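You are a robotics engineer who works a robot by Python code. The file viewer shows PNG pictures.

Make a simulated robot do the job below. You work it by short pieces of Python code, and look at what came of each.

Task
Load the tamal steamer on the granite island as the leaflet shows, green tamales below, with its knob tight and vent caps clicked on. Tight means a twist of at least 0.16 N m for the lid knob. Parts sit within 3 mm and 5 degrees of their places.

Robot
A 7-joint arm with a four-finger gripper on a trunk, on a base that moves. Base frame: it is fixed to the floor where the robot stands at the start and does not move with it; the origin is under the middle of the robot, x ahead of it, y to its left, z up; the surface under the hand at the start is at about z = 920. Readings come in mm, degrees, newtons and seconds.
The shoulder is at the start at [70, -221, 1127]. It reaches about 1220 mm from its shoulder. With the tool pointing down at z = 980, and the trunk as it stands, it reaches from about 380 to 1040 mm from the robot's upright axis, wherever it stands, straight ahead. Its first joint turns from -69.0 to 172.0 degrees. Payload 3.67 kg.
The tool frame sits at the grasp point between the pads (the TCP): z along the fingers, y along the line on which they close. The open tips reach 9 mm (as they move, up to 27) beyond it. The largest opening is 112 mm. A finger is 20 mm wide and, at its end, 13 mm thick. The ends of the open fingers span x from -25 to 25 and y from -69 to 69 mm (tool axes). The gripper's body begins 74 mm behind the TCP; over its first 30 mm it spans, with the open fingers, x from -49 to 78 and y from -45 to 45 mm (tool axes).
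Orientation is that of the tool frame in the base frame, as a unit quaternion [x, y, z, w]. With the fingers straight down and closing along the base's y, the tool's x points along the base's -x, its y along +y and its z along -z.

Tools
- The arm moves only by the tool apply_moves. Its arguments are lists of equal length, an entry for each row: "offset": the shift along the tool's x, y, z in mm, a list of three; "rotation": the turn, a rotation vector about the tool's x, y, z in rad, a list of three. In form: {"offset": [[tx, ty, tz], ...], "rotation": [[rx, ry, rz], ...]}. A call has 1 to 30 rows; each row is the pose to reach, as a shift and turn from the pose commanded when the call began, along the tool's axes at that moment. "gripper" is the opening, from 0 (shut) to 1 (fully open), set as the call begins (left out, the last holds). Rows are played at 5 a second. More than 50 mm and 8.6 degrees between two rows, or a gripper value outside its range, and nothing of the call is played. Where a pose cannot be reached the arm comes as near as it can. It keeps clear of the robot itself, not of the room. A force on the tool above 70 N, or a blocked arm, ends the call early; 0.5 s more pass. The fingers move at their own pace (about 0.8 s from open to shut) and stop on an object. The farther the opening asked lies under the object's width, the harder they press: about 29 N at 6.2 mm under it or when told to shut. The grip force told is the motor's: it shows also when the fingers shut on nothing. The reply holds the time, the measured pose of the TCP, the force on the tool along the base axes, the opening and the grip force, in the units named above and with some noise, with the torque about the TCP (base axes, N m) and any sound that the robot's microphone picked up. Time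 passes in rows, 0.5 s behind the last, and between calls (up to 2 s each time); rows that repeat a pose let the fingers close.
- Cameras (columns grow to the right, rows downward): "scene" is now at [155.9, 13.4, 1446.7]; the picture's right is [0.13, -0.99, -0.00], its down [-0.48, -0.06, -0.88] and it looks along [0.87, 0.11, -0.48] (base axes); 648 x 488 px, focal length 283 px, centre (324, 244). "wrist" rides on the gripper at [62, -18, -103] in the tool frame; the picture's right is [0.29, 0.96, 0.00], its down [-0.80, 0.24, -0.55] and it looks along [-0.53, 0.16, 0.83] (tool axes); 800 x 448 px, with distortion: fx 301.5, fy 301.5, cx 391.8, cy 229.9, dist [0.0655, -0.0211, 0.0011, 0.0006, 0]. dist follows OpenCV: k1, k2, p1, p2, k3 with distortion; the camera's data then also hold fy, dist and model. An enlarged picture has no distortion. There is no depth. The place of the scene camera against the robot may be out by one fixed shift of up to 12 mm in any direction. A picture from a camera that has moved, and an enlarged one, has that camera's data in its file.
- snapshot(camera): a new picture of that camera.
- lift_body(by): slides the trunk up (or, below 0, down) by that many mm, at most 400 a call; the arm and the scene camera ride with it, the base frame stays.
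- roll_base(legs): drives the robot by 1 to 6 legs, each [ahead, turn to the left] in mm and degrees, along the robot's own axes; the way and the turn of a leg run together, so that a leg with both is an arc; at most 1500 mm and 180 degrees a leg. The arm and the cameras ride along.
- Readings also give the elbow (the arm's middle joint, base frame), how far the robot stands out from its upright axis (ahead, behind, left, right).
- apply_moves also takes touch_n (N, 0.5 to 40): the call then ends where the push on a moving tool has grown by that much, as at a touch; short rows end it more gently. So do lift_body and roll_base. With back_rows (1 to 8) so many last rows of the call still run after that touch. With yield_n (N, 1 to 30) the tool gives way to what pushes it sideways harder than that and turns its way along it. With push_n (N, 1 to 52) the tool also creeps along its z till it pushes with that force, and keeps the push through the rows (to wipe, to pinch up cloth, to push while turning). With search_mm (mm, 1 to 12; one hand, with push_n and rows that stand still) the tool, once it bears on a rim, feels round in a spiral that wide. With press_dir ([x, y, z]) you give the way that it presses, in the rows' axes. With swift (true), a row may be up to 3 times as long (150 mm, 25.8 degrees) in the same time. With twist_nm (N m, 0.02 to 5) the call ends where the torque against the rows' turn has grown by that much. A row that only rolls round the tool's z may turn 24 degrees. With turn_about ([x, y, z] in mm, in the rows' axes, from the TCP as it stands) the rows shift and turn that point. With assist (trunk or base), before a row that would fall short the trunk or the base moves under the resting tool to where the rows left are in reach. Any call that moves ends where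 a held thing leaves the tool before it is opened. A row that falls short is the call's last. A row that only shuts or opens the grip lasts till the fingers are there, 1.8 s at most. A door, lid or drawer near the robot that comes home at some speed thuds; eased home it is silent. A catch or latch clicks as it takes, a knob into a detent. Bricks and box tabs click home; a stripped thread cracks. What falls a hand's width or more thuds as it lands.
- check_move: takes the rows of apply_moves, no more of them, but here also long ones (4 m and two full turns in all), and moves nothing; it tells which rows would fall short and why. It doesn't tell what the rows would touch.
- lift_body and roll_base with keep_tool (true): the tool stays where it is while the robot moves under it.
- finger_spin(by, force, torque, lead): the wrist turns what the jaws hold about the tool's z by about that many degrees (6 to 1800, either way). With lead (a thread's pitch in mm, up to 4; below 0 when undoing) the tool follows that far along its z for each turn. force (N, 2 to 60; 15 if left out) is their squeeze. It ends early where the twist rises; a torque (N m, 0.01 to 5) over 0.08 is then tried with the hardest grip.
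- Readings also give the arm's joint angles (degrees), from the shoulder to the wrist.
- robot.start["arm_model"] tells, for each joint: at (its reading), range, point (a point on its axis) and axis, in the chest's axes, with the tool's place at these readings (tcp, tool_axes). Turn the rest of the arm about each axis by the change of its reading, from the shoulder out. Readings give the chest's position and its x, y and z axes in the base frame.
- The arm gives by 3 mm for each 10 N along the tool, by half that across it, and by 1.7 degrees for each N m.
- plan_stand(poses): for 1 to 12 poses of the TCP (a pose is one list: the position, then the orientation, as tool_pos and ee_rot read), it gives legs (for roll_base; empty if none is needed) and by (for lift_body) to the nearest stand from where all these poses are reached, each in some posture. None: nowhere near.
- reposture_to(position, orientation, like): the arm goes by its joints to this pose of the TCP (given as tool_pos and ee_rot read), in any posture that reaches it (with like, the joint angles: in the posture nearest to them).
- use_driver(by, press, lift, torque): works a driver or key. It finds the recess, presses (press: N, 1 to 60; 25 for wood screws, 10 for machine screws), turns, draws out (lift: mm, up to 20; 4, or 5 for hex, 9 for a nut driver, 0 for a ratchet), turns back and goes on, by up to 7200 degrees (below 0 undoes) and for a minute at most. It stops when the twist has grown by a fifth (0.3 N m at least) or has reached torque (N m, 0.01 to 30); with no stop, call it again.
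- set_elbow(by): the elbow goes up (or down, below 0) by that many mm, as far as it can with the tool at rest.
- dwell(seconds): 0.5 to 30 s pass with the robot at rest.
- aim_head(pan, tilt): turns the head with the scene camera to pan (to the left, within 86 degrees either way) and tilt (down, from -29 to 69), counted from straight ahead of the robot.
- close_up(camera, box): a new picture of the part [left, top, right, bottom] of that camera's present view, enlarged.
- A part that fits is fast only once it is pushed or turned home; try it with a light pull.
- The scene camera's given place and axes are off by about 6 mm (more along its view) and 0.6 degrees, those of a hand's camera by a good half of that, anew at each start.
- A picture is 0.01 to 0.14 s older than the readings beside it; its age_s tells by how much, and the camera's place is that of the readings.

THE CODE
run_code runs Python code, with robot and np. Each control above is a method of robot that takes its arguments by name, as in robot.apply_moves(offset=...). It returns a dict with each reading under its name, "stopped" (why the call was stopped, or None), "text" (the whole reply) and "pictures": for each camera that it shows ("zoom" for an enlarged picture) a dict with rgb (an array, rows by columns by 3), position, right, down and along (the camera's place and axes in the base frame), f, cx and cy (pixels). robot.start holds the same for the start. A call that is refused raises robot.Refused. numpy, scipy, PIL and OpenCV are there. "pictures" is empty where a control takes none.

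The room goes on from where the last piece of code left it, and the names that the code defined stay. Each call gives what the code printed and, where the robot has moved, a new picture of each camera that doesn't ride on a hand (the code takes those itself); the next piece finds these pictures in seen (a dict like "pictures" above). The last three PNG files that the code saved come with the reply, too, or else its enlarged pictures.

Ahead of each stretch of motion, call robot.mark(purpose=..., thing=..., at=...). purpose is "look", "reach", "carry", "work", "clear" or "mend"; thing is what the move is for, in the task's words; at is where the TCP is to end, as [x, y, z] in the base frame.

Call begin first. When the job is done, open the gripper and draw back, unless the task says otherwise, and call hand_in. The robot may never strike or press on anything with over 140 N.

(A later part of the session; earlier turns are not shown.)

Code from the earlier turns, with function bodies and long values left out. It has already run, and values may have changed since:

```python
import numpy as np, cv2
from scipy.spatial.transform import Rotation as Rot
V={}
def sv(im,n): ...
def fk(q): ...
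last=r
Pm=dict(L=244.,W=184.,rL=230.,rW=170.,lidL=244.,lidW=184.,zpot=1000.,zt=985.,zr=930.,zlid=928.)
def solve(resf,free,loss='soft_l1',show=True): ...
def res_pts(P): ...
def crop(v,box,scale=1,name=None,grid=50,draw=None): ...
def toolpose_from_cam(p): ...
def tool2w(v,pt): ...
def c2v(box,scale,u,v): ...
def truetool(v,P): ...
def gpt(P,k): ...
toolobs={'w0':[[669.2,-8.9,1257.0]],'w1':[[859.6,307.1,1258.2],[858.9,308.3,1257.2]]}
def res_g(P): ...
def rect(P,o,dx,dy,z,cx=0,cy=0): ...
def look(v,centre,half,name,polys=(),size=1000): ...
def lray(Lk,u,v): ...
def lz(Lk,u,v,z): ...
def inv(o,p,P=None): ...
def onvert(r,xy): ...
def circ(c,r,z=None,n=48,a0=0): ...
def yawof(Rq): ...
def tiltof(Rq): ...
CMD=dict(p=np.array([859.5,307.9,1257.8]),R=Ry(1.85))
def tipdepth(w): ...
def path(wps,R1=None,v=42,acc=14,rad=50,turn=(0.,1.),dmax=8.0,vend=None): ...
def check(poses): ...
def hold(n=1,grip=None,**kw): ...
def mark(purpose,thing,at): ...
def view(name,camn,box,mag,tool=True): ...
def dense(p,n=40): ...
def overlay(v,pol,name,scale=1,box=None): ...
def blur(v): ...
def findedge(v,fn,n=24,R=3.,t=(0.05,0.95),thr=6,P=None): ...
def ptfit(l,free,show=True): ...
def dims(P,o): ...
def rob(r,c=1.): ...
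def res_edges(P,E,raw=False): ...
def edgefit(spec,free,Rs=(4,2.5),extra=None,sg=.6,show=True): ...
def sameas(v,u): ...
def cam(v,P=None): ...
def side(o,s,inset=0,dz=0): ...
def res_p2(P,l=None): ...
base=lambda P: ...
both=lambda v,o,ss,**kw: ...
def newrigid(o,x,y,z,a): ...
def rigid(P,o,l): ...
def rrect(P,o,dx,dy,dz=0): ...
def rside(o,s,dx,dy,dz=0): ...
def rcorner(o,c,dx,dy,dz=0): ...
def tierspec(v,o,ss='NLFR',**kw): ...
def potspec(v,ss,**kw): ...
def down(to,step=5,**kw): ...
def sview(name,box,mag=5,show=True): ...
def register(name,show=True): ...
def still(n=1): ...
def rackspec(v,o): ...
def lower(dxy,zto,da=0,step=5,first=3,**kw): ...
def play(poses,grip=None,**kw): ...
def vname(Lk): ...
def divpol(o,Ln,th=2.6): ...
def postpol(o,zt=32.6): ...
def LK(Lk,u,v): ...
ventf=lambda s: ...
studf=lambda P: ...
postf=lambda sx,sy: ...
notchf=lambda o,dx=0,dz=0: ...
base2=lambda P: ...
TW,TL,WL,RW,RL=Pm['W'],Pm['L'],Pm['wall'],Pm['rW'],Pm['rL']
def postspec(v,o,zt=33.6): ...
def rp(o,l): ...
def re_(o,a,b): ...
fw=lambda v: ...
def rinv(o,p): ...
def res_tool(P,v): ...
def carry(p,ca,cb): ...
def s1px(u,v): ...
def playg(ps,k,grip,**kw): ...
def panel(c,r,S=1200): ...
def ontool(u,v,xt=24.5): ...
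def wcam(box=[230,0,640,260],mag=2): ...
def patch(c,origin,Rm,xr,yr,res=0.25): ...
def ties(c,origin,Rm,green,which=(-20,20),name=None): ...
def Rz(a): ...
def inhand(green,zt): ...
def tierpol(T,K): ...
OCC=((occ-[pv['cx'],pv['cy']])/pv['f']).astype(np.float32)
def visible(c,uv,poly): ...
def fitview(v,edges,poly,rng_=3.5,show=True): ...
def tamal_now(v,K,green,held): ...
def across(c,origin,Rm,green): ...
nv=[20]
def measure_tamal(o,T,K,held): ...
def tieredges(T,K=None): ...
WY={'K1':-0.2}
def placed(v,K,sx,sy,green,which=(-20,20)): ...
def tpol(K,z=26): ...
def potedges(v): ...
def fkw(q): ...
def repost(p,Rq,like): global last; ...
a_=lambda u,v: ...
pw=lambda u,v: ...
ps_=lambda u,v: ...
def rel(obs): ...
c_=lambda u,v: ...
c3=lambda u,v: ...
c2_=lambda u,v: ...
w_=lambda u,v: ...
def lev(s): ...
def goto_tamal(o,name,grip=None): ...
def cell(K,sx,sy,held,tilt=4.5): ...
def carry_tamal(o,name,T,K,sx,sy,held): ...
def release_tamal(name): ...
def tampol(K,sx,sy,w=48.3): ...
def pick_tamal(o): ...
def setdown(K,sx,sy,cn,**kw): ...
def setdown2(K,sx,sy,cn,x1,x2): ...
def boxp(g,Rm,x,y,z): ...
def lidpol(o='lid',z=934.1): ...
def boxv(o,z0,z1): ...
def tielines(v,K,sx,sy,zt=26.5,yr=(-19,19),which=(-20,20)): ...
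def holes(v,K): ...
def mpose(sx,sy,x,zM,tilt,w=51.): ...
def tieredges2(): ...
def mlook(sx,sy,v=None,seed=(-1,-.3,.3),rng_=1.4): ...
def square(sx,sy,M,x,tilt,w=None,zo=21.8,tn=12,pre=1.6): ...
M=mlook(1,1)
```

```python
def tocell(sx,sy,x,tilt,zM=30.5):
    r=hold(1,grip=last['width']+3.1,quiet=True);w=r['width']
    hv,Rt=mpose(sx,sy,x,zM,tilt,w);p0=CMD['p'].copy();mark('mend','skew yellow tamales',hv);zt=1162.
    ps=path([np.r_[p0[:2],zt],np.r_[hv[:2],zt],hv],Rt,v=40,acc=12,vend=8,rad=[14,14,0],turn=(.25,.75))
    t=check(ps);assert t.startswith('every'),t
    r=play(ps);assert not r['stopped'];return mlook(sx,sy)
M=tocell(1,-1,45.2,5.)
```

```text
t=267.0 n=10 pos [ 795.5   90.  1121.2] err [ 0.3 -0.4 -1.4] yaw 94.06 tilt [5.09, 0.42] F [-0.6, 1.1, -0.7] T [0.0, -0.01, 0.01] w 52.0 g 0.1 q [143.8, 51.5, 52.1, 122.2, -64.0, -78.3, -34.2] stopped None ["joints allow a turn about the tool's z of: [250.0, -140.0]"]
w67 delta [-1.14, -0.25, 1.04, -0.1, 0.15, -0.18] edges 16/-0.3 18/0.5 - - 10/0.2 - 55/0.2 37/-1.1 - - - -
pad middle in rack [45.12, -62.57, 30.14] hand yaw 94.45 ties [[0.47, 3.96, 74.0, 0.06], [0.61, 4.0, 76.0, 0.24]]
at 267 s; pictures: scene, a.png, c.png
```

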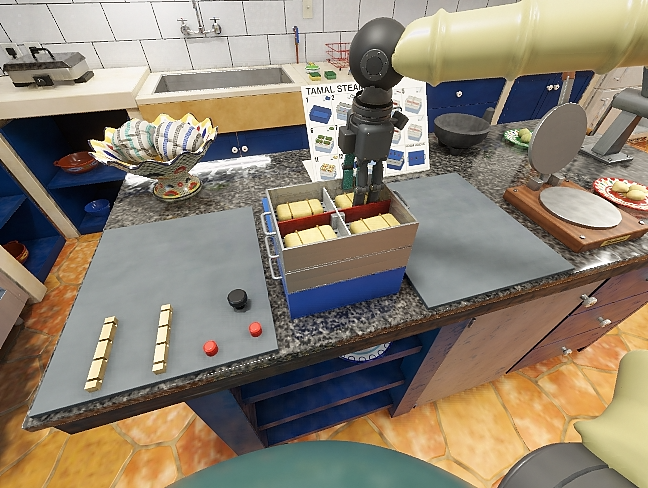

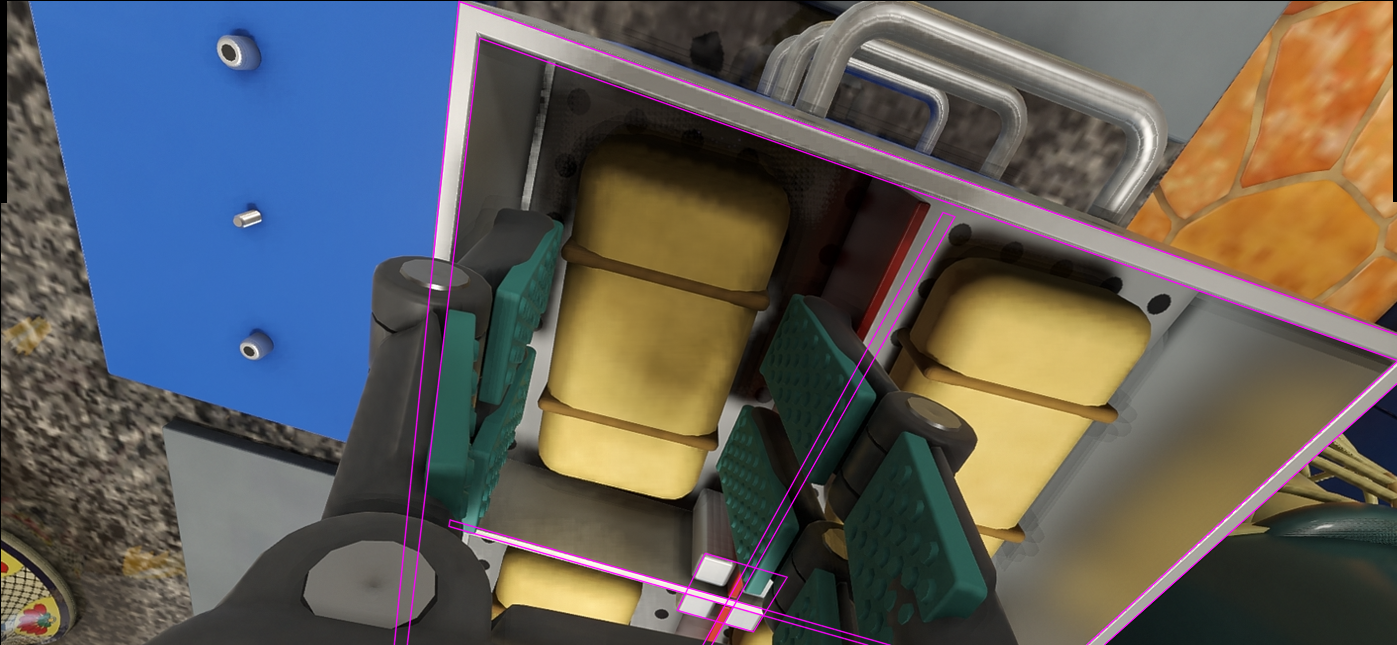

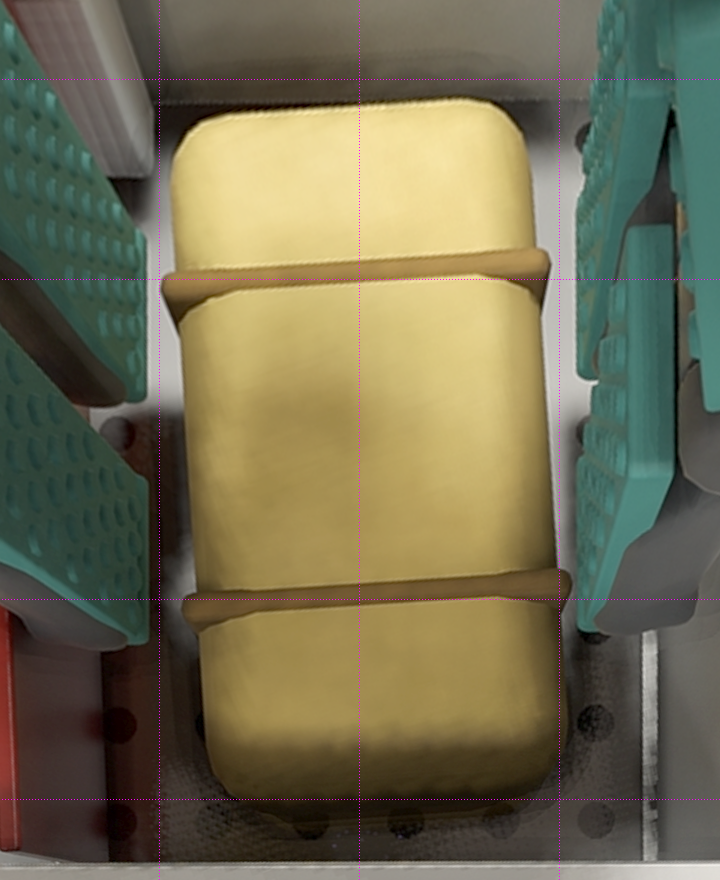

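```python
r=square(1,-1,M,45.7,5.,w=55.1,pre=2.0)
M=mlook(1,-1)
```

```text
t=268.3 n=4 pos [ 796.8   90.7 1113.2] err [ 1.1 -0.3  1.7] yaw 94.06 tilt [4.85, 0.33] F [1.5, -0.6, 6.5] T [-0.04, 0.19, 0.0] w 54.6 g 0.0 q [142.9, 51.5, 52.3, 122.3, -64.5, -78.1, -33.9] stopped None ["joints allow a turn about the tool's z of: [280.0, -140.0]"]
t=269.0 n=1 pos [ 795.9   91.  1111.8] err [0.2 0.  0.3] yaw 94.06 tilt [5.01, 0.34] F [-0.6, 1.8, 3.5] T [-0.04, 0.16, -0.06] w 48.2 g 14.0 q [142.9, 51.5, 52.2, 122.4, -64.8, -77.9, -33.7] stopped None ['mean force: [0.36, 0.3, 3.13]', "joints allow a turn about the tool's z of: [280.0, -140.0]"]
w68 delta [-0.32, -0.27, 0.36, -0.01, 0.05, -0.17] edges 11/-0.7 13/0.5 - - 9/0.2 - 51/0.3 41/-1.3 - - - -
pad middle in rack [46.01, -61.63, 19.75] hand yaw 94.37 ties [[0.18, 0.01, 76.0, 0.06], [0.1, 0.52, 76.0, 0.26]]
at 269 s; pictures: scene, a.png, c.png
```

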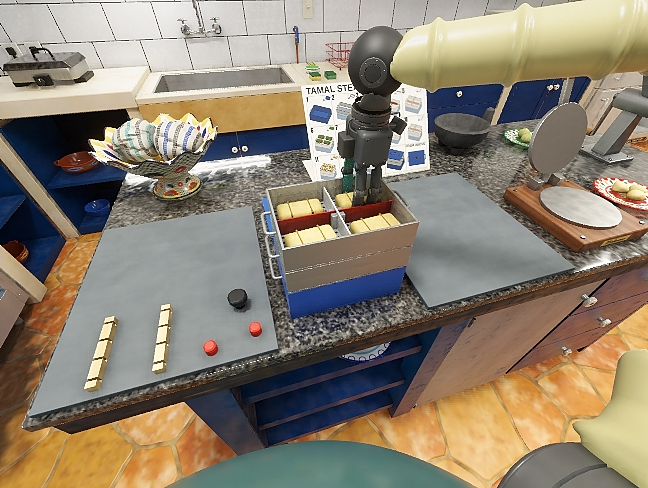

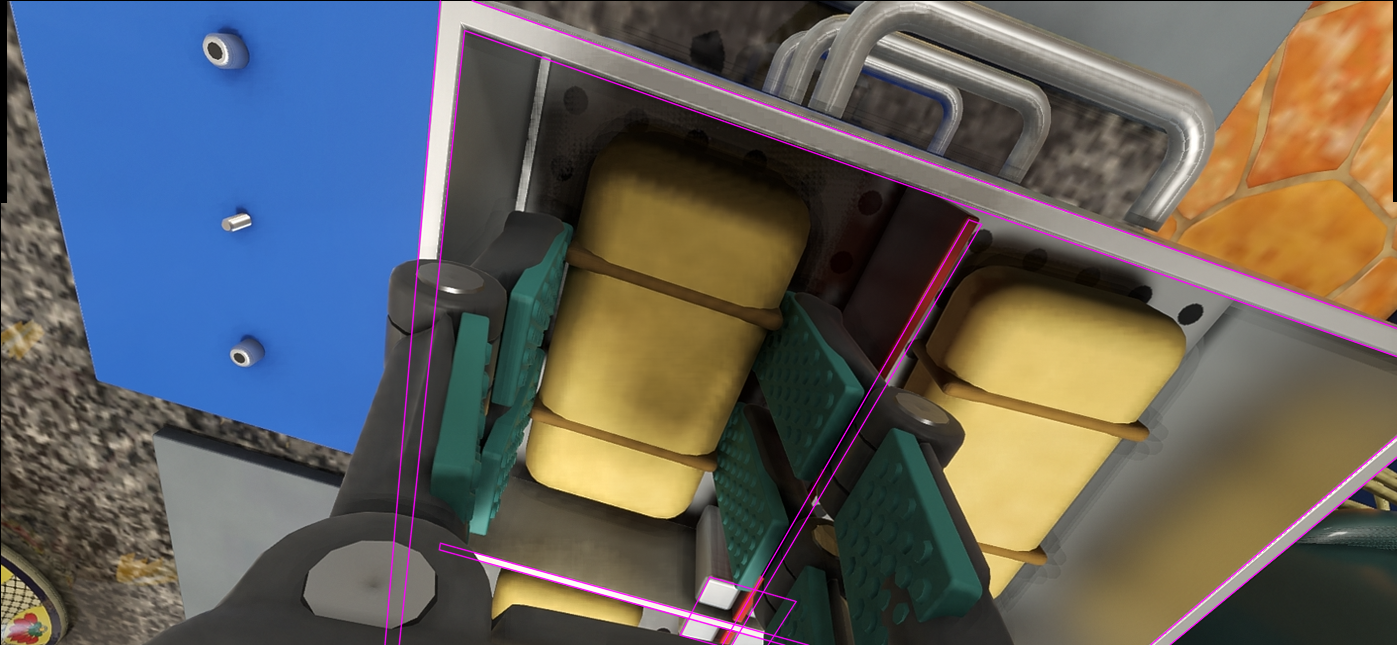

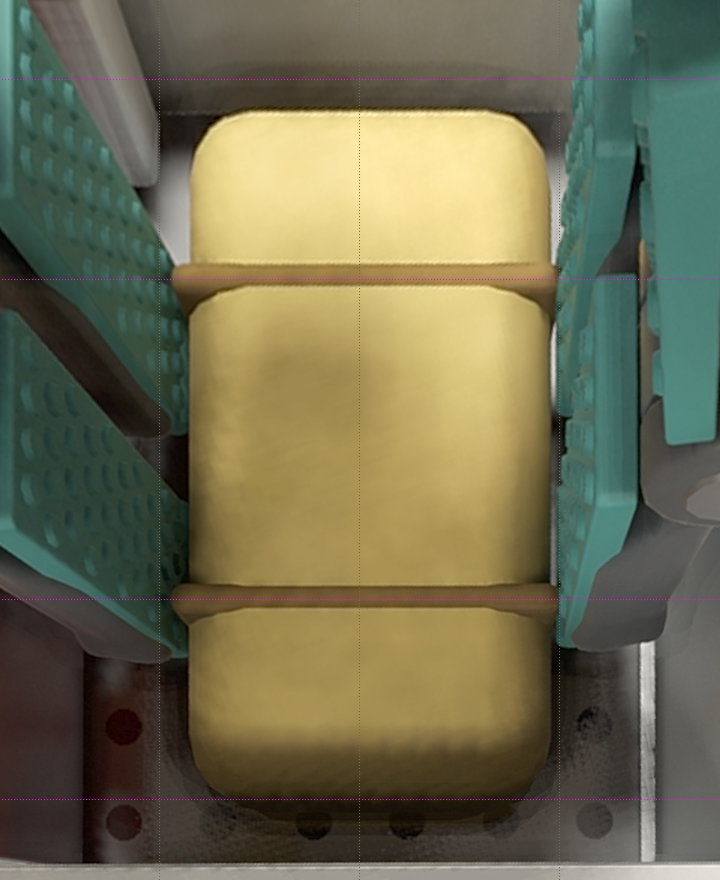

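```python
ims=[]
for v,sx,sy in(('w68',-1,-1),('w66',-1,1)):
    im,xs,ys=patch(cam(v),rigid(Pm,'K2',[sx*45,sy*62,26]),Rz(Pm['K2a']+90),(-55,55),(-45,45),res=.125);im=np.ascontiguousarray(im.clip(0,255)).astype(np.uint8).copy()
    for xx in(-45,-20,20,45): i=np.argmin(abs(xs-xx));im[i,::3]=(255,0,255)
    for yy in(-25,0,25): j=np.argmin(abs(ys-yy));im[::3,j]=(255,0,255)
    ims.append(im[::-1,::-1])
sv(np.ascontiguousarray(np.hstack(ims)),'c.png')
sview('s68',[240,160,440,335],5.9)
_=edgefit(tierspec('s68','T2'),['T2x','T2y','T2a'],Rs=(3,2))
print([np.round(rinv('K2',rigid(Pm,'T2',[-TW/2+WL,y,0])),2).tolist() for y in(-87,-37,37,87)])
C2=look('s68',rigid(Pm,'K2',[0,0,25]),150,'b.png',tierpol('T2','K2')+postpol('K2',33.6)+sum([tampol('K2',a,b) for a in(1,-1) for b in(1,-1)],[]),size=1500)
```

```text
s68 n 113 reported [-0.3 -0.3  3.7] moved [-0.2, -0.06, 3.85] med res 0.07
T2x=749.93(0.09)  T2y=149.13(0.07)  T2a=4.16(0.06)
edges n/med/sd: 24/-0.3/0.2 24/0.2/0.2 24/0.1/0.2 24/-0.1/0.1 20/-0.4/0.3 20/0.1/0.1 16/0.1/0.6 21/0.2/0.2
[[-83.86, -87.19, 49.64], [-83.89, -37.19, 49.64], [-83.92, 36.81, 49.63], [-83.95, 86.81, 49.62]]
at 269 s; pictures: c.png, b.png
```

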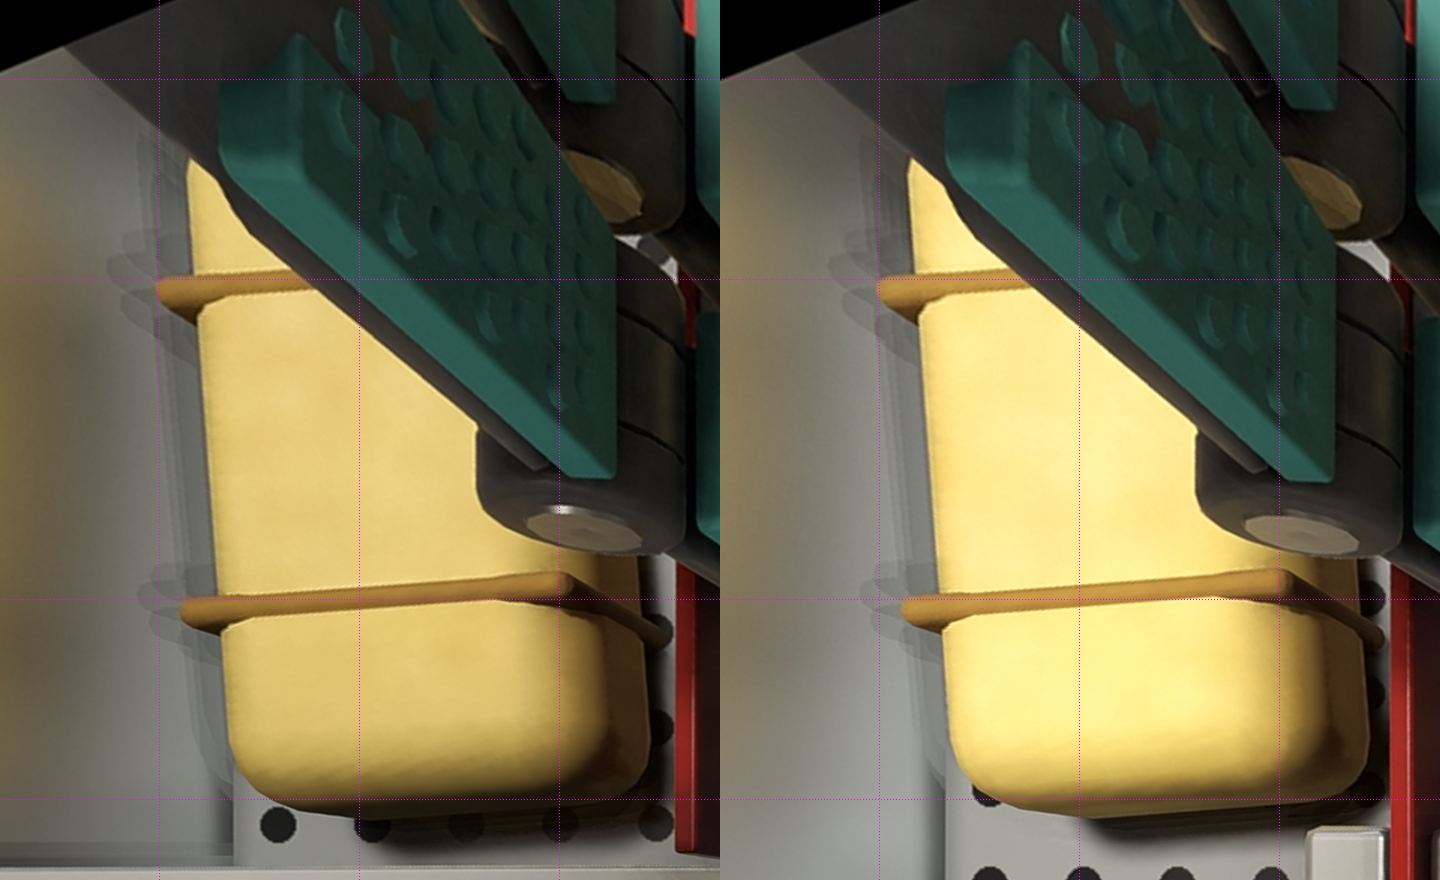

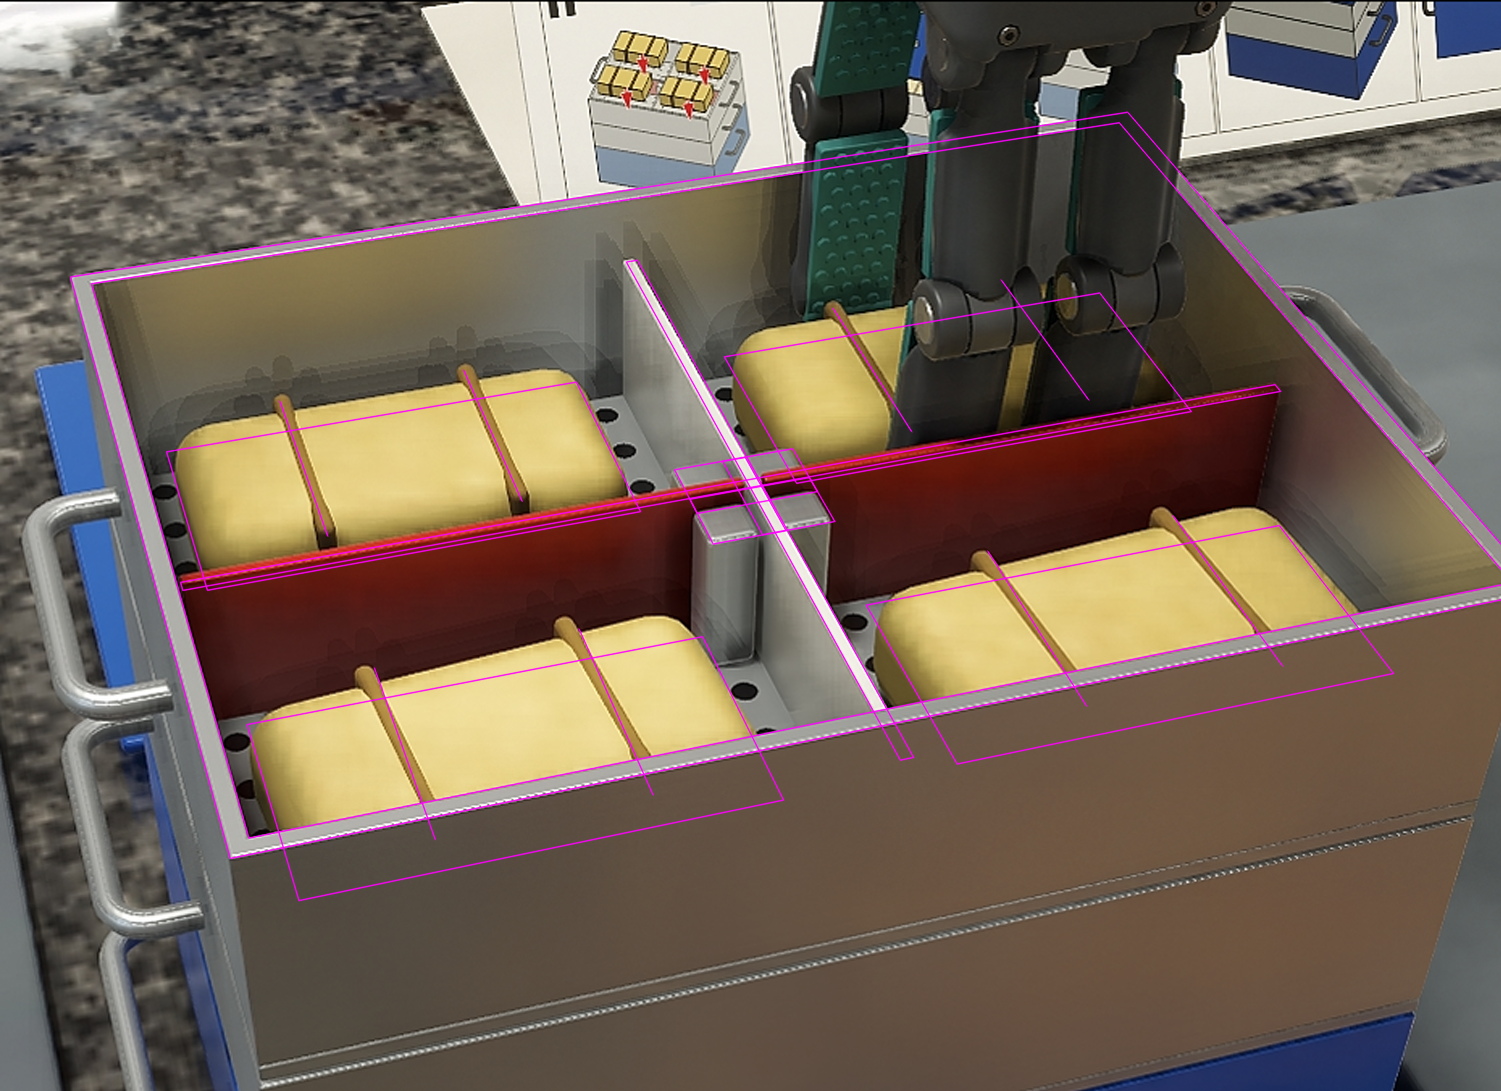

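```python
M=tocell(-1,-1,-43.7,7.5,zM=31.5)
sview('s69',[240,160,440,335],5.9)
_=edgefit(tierspec('s69','T2'),['T2x','T2y','T2a'],Rs=(3,2))
C2=look('s69',rigid(Pm,'K2',[0,0,25]),150,'b.png',tierpol('T2','K2')+postpol('K2',33.6)+sum([tampol('K2',a,b) for a in(1,-1) for b in(1,-1)],[]),size=1500)
```

```text
t=271.9 n=9 pos [ 712.    84.4 1123.5] err [-0.1  0.  -0.1] yaw 93.90 tilt [-7.51, -0.5] F [1.3, 0.4, 0.1] T [0.0, 0.04, 0.02] w 51.3 g 0.1 q [145.9, 53.8, 52.3, 126.5, -53.1, -85.9, -33.1] stopped None ["joints allow a turn about the tool's z of: [230.0, -150.0]"]
w69 delta [-0.54, -0.64, 0.22, 0.03, 0.09, 0.05] edges 9/0.5 7/-1.0 - - - 3/-0.2 30/0.3 27/-0.4 18/0.3 17/-0.3 - -
pad middle in rack [-43.79, -62.61, 30.89] hand yaw 94.12 ties [[0.15, 4.23, 67.0, 0.33], [0.1, 4.11, 76.0, 0.26]]
s69 n 112 reported [ 0.3 -0.4  4.4] moved [0.24, -0.63, 4.43] med res 0.07
T2x=749.86(0.09)  T2y=149.04(0.07)  T2a=4.15(0.06)
edges n/med/sd: 24/-0.2/0.2 24/0.1/0.2 24/0.1/0.2 24/-0.1/0.1 21/-0.4/0.1 23/0.2/0.1 9/0.5/0.9 9/0.4/0.3
at 272 s; pictures: scene, a.png, c.png, b.png
```

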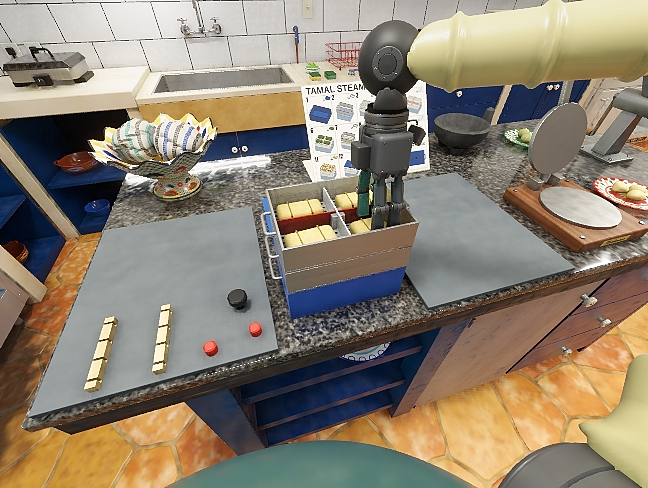

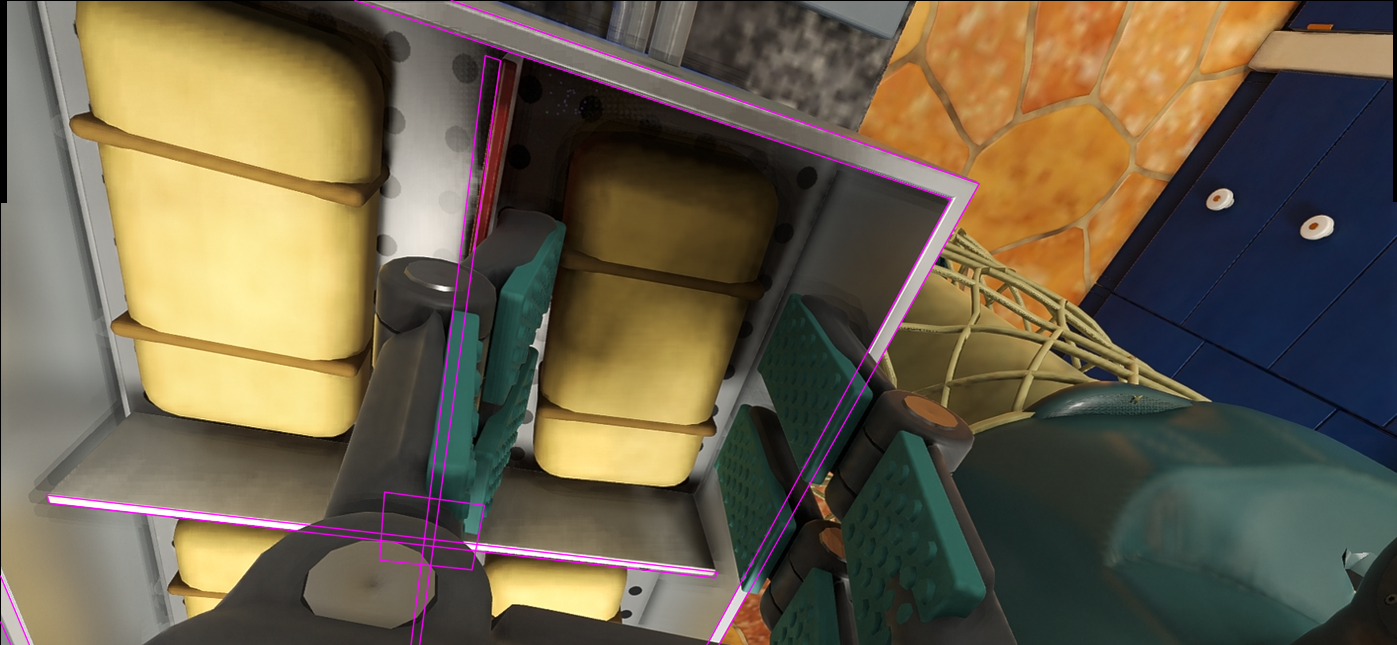

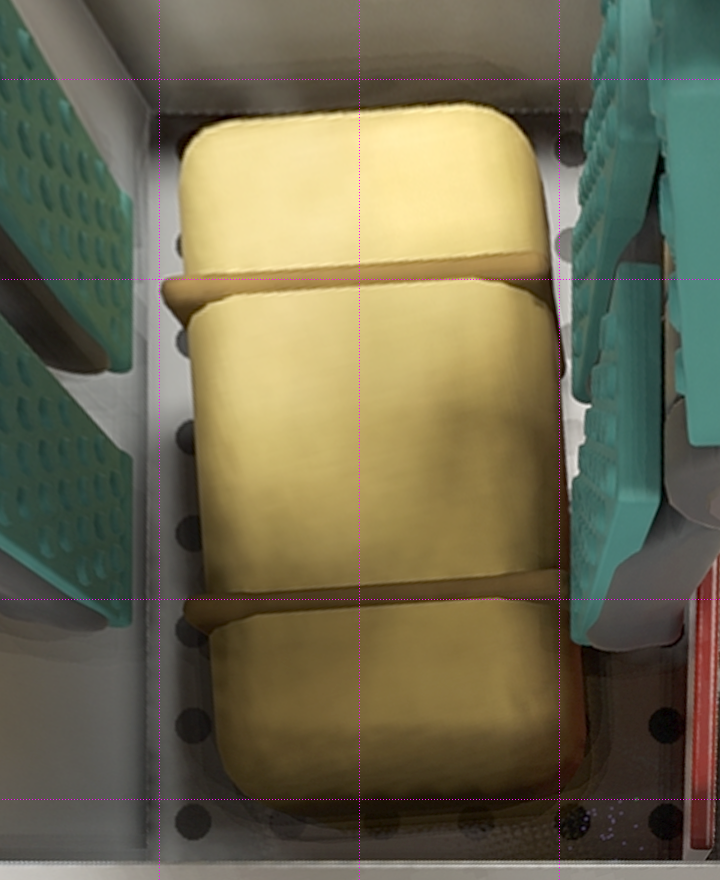

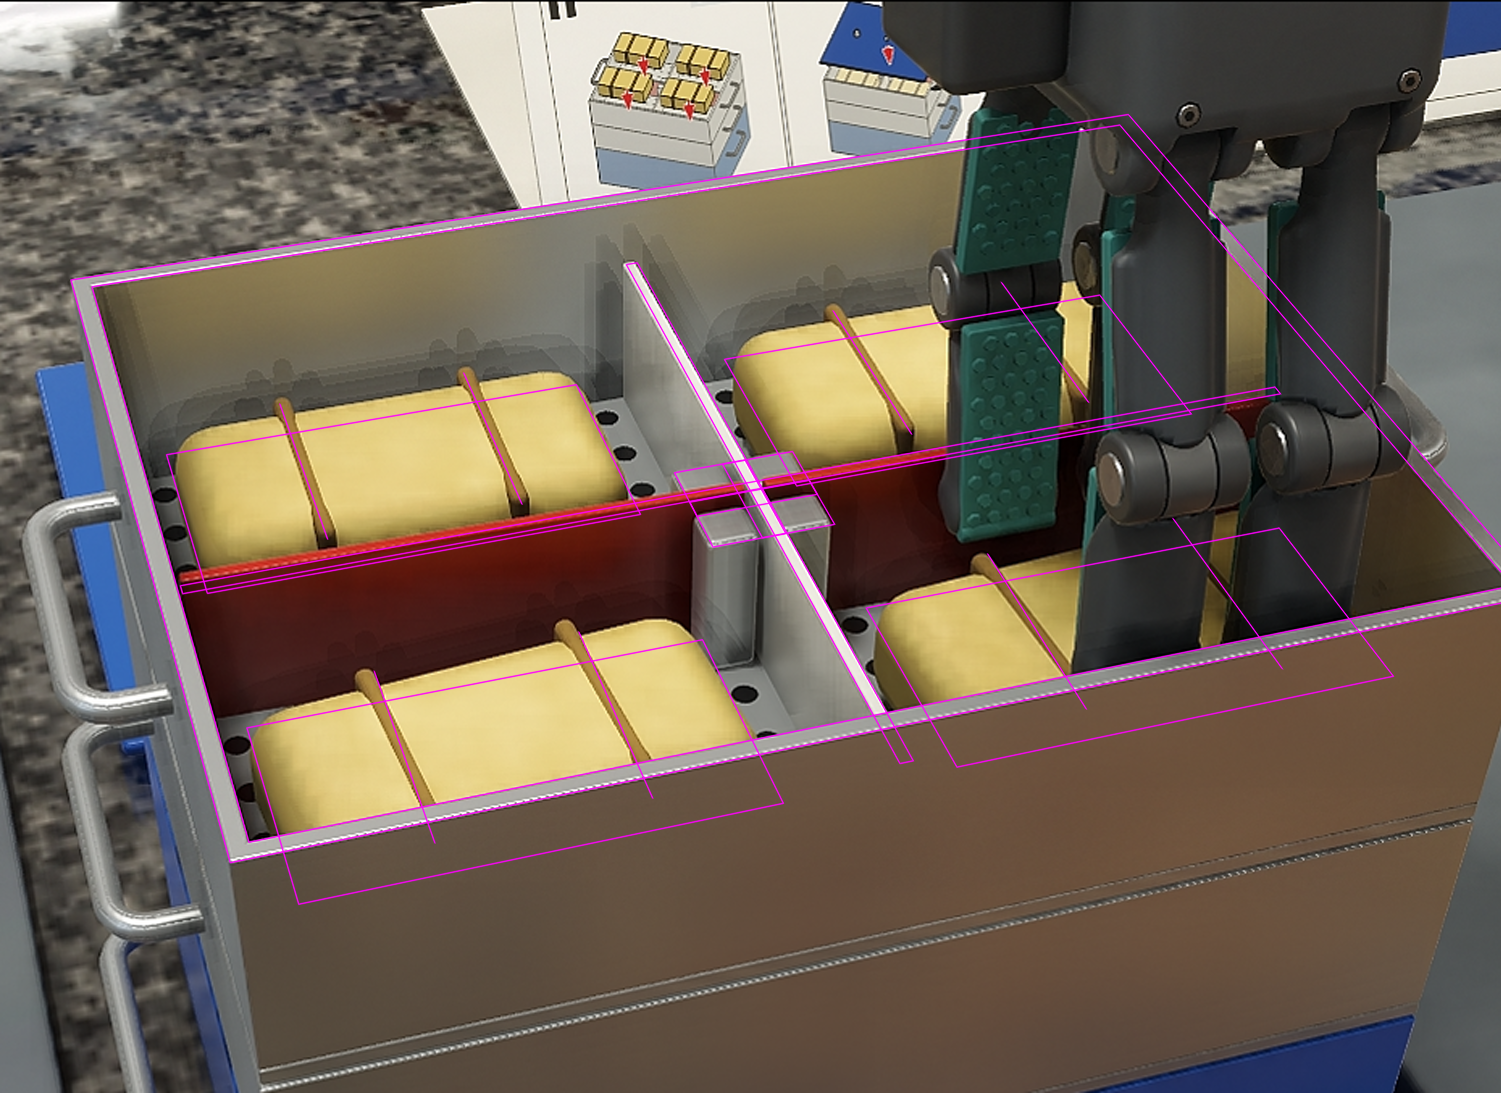

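```python
def square2(sx,sy,M,x,tilt,w,pre=2.9,zo=23.0,tn=12):
    Mc=CMD['p']+CMD['R'].apply([0,0,tipdepth(last['width'])]);_,Rt=mpose(sx,sy,x,0,tilt);zM=zo-w/2*np.sin(np.radians(tilt))
    rows=[(-sx*pre,28.5),(-sx*.2,27.3),(sx*.3,(27.3+zM)/2),(sx*.2,zM)]
    ps=[(Mc+Rz(Pm['K2a'])@[x-M[0]+dx,sy*62-M[1],z-M[2]]-Rt.apply([0,0,tipdepth(w)]),Rt) for dx,z in rows]
    r=play(ps,touch_n=tn,grip=w)
    if r['stopped']: return r
    return hold(1,grip=45.0)
r=square2(-1,-1,M,-44.1,7.5,54.4)
M=mlook(-1,-1)
```

```text
t=273.2 n=4 pos [ 712.4   85.7 1113.3] err [0.9 0.7 1.5] yaw 94.06 tilt [-7.35, -0.5] F [-0.3, -0.2, 3.4] T [0.04, -0.02, 0.01] w 53.1 g 0.0 q [145.4, 53.8, 51.7, 127.2, -54.0, -84.8, -32.9] stopped None ["joints allow a turn about the tool's z of: [230.0, -150.0]"]
t=273.9 n=1 pos [ 710.8   85.  1110.8] err [-0.7  0.  -1. ] yaw 94.31 tilt [-7.26, -0.6] F [-0.3, -1.1, 1.2] T [0.0, -0.04, 0.01] w 48.8 g 14.0 q [145.4, 53.7, 51.6, 127.2, -54.1, -84.8, -32.9] stopped None ['mean force: [-0.06, -0.04, 2.37]', "joints allow a turn about the tool's z of: [230.0, -150.0]"]
w70 delta [0.09, 0.84, -0.43, 0.1, 0.15, 0.07] edges 9/0.0 8/0.0 - - - - 29/0.5 28/-0.5 16/0.3 15/-0.3 - -
pad middle in rack [-43.96, -61.89, 19.47] hand yaw 94.27 ties [[-0.18, -0.07, 60.0, 0.06], [-0.29, -0.06, 76.0, 0.41]]
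at 274 s; pictures: scene, a.png, c.png
```

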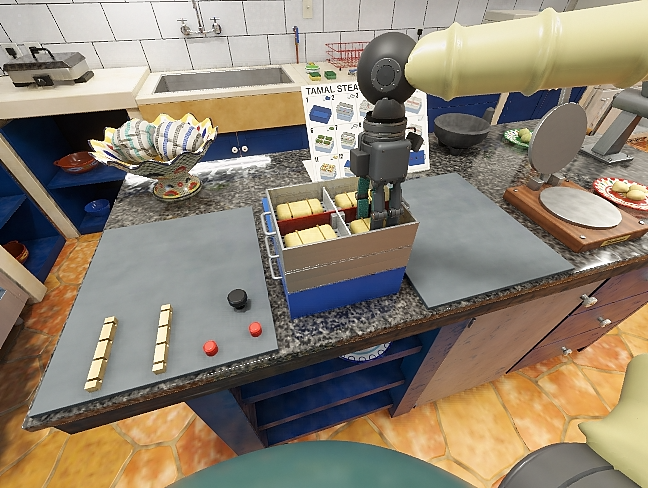

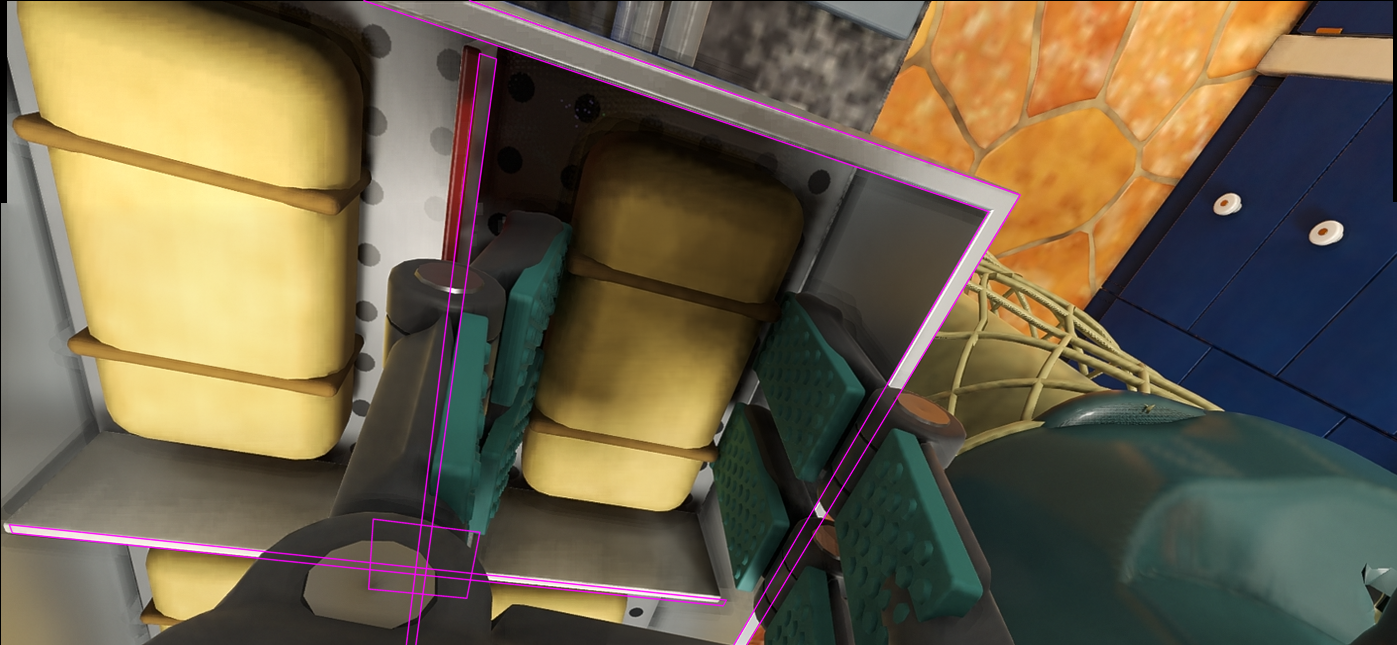

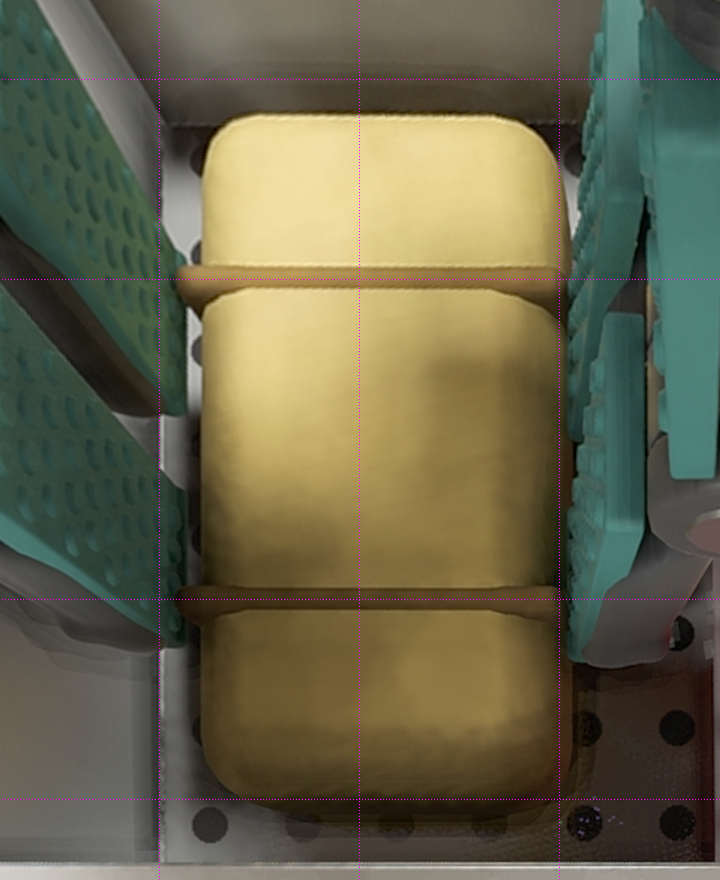

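```python
r=hold(1,grip=last['width']+3.1)
p0=CMD['p'].copy();hv,Rt=mpose(-1,1,-43.9,32.5,7.5,47.);mark('mend','skew yellow tamales',hv);zt=1162.
r=play(path([np.r_[p0[:2],zt-14],np.r_[p0[:2]+(hv-p0)[:2]*.15,zt]],v=40,acc=14,rad=[12,0]))
ps=path([np.r_[hv[:2],zt],hv],Rt,v=40,acc=14,vend=8,rad=[14,0]);t=check(ps);assert t.startswith('every'),t
r=play(ps,grip=47);M=mlook(-1,1)
sview('s71',[240,160,440,335],5.9)
_=edgefit(tierspec('s71','T2'),['T2x','T2y','T2a'],Rs=(3,2))
C2=look('s71',rigid(Pm,'K2',[0,0,25]),150,'b.png',tierpol('T2','K2')+postpol('K2',33.6)+sum([tampol('K2',a,b) for a in(1,-1) for b in(1,-1)],[]),size=1500)
```

```text
t=274.6 n=1 pos [ 711.    84.6 1110.6] err [-0.5 -0.4 -1.2] yaw 94.31 tilt [-7.26, -0.6] F [-0.3, 0.3, -0.3] T [-0.01, 0.01, -0.01] w 51.1 g 0.1 q [145.4, 53.8, 51.6, 127.2, -54.1, -84.8, -33.0] stopped None ['mean force: [-0.22, 0.04, 0.59]', "joints allow a turn about the tool's z of: [230.0, -150.0]"]
t=276.0 n=5 pos [ 710.2  103.  1162.4] err [-0.1 -0.4  0.4] yaw 94.24 tilt [-7.26, -0.75] F [-0.1, 0.0, -0.1] T [-0.01, 0.03, 0.01] w 51.1 g 0.1 q [147.7, 51.1, 54.5, 124.3, -49.2, -87.5, -32.8] stopped None ["joints allow a turn about the tool's z of: [220.0, -150.0]"]
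t=278.0 n=8 pos [ 703.   209.3 1123.5] err [-0.1  1.3 -1.4] yaw 94.31 tilt [-7.26, -0.6] F [0.0, -0.3, 0.2] T [0.05, -0.03, -0.01] w 46.9 g 0.1 q [142.9, 39.4, 57.1, 125.3, -47.5, -77.0, -25.2] stopped None ["joints allow a turn about the tool's z of: [230.0, -160.0]"]
w71 delta [-0.41, -0.33, 0.04, 0.01, 0.05, 0.05] edges 17/0.1 13/0.3 16/-0.1 18/0.0 - - - - 24/0.8 27/-1.4 1/0.7 4/-0.6
pad middle in rack [-42.22, 61.55, 31.97] hand yaw 94.23 ties [[0.24, 4.55, 66.0, 0.08], [0.38, 4.91, 75.0, 0.6]]
s71 n 107 reported [ 0.  -0.5  5.1] moved [0.07, -0.06, 5.05] med res 0.10
T2x=749.06(0.09)  T2y=148.82(0.06)  T2a=3.95(0.06)
edges n/med/sd: 24/-0.2/0.2 24/0.1/0.2 24/0.2/0.2 24/-0.0/0.1 14/-0.4/0.4 17/0.1/0.7 22/-0.1/0.5 24/0.3/0.1
at 278 s; pictures: scene, a.png, c.png, b.png
```

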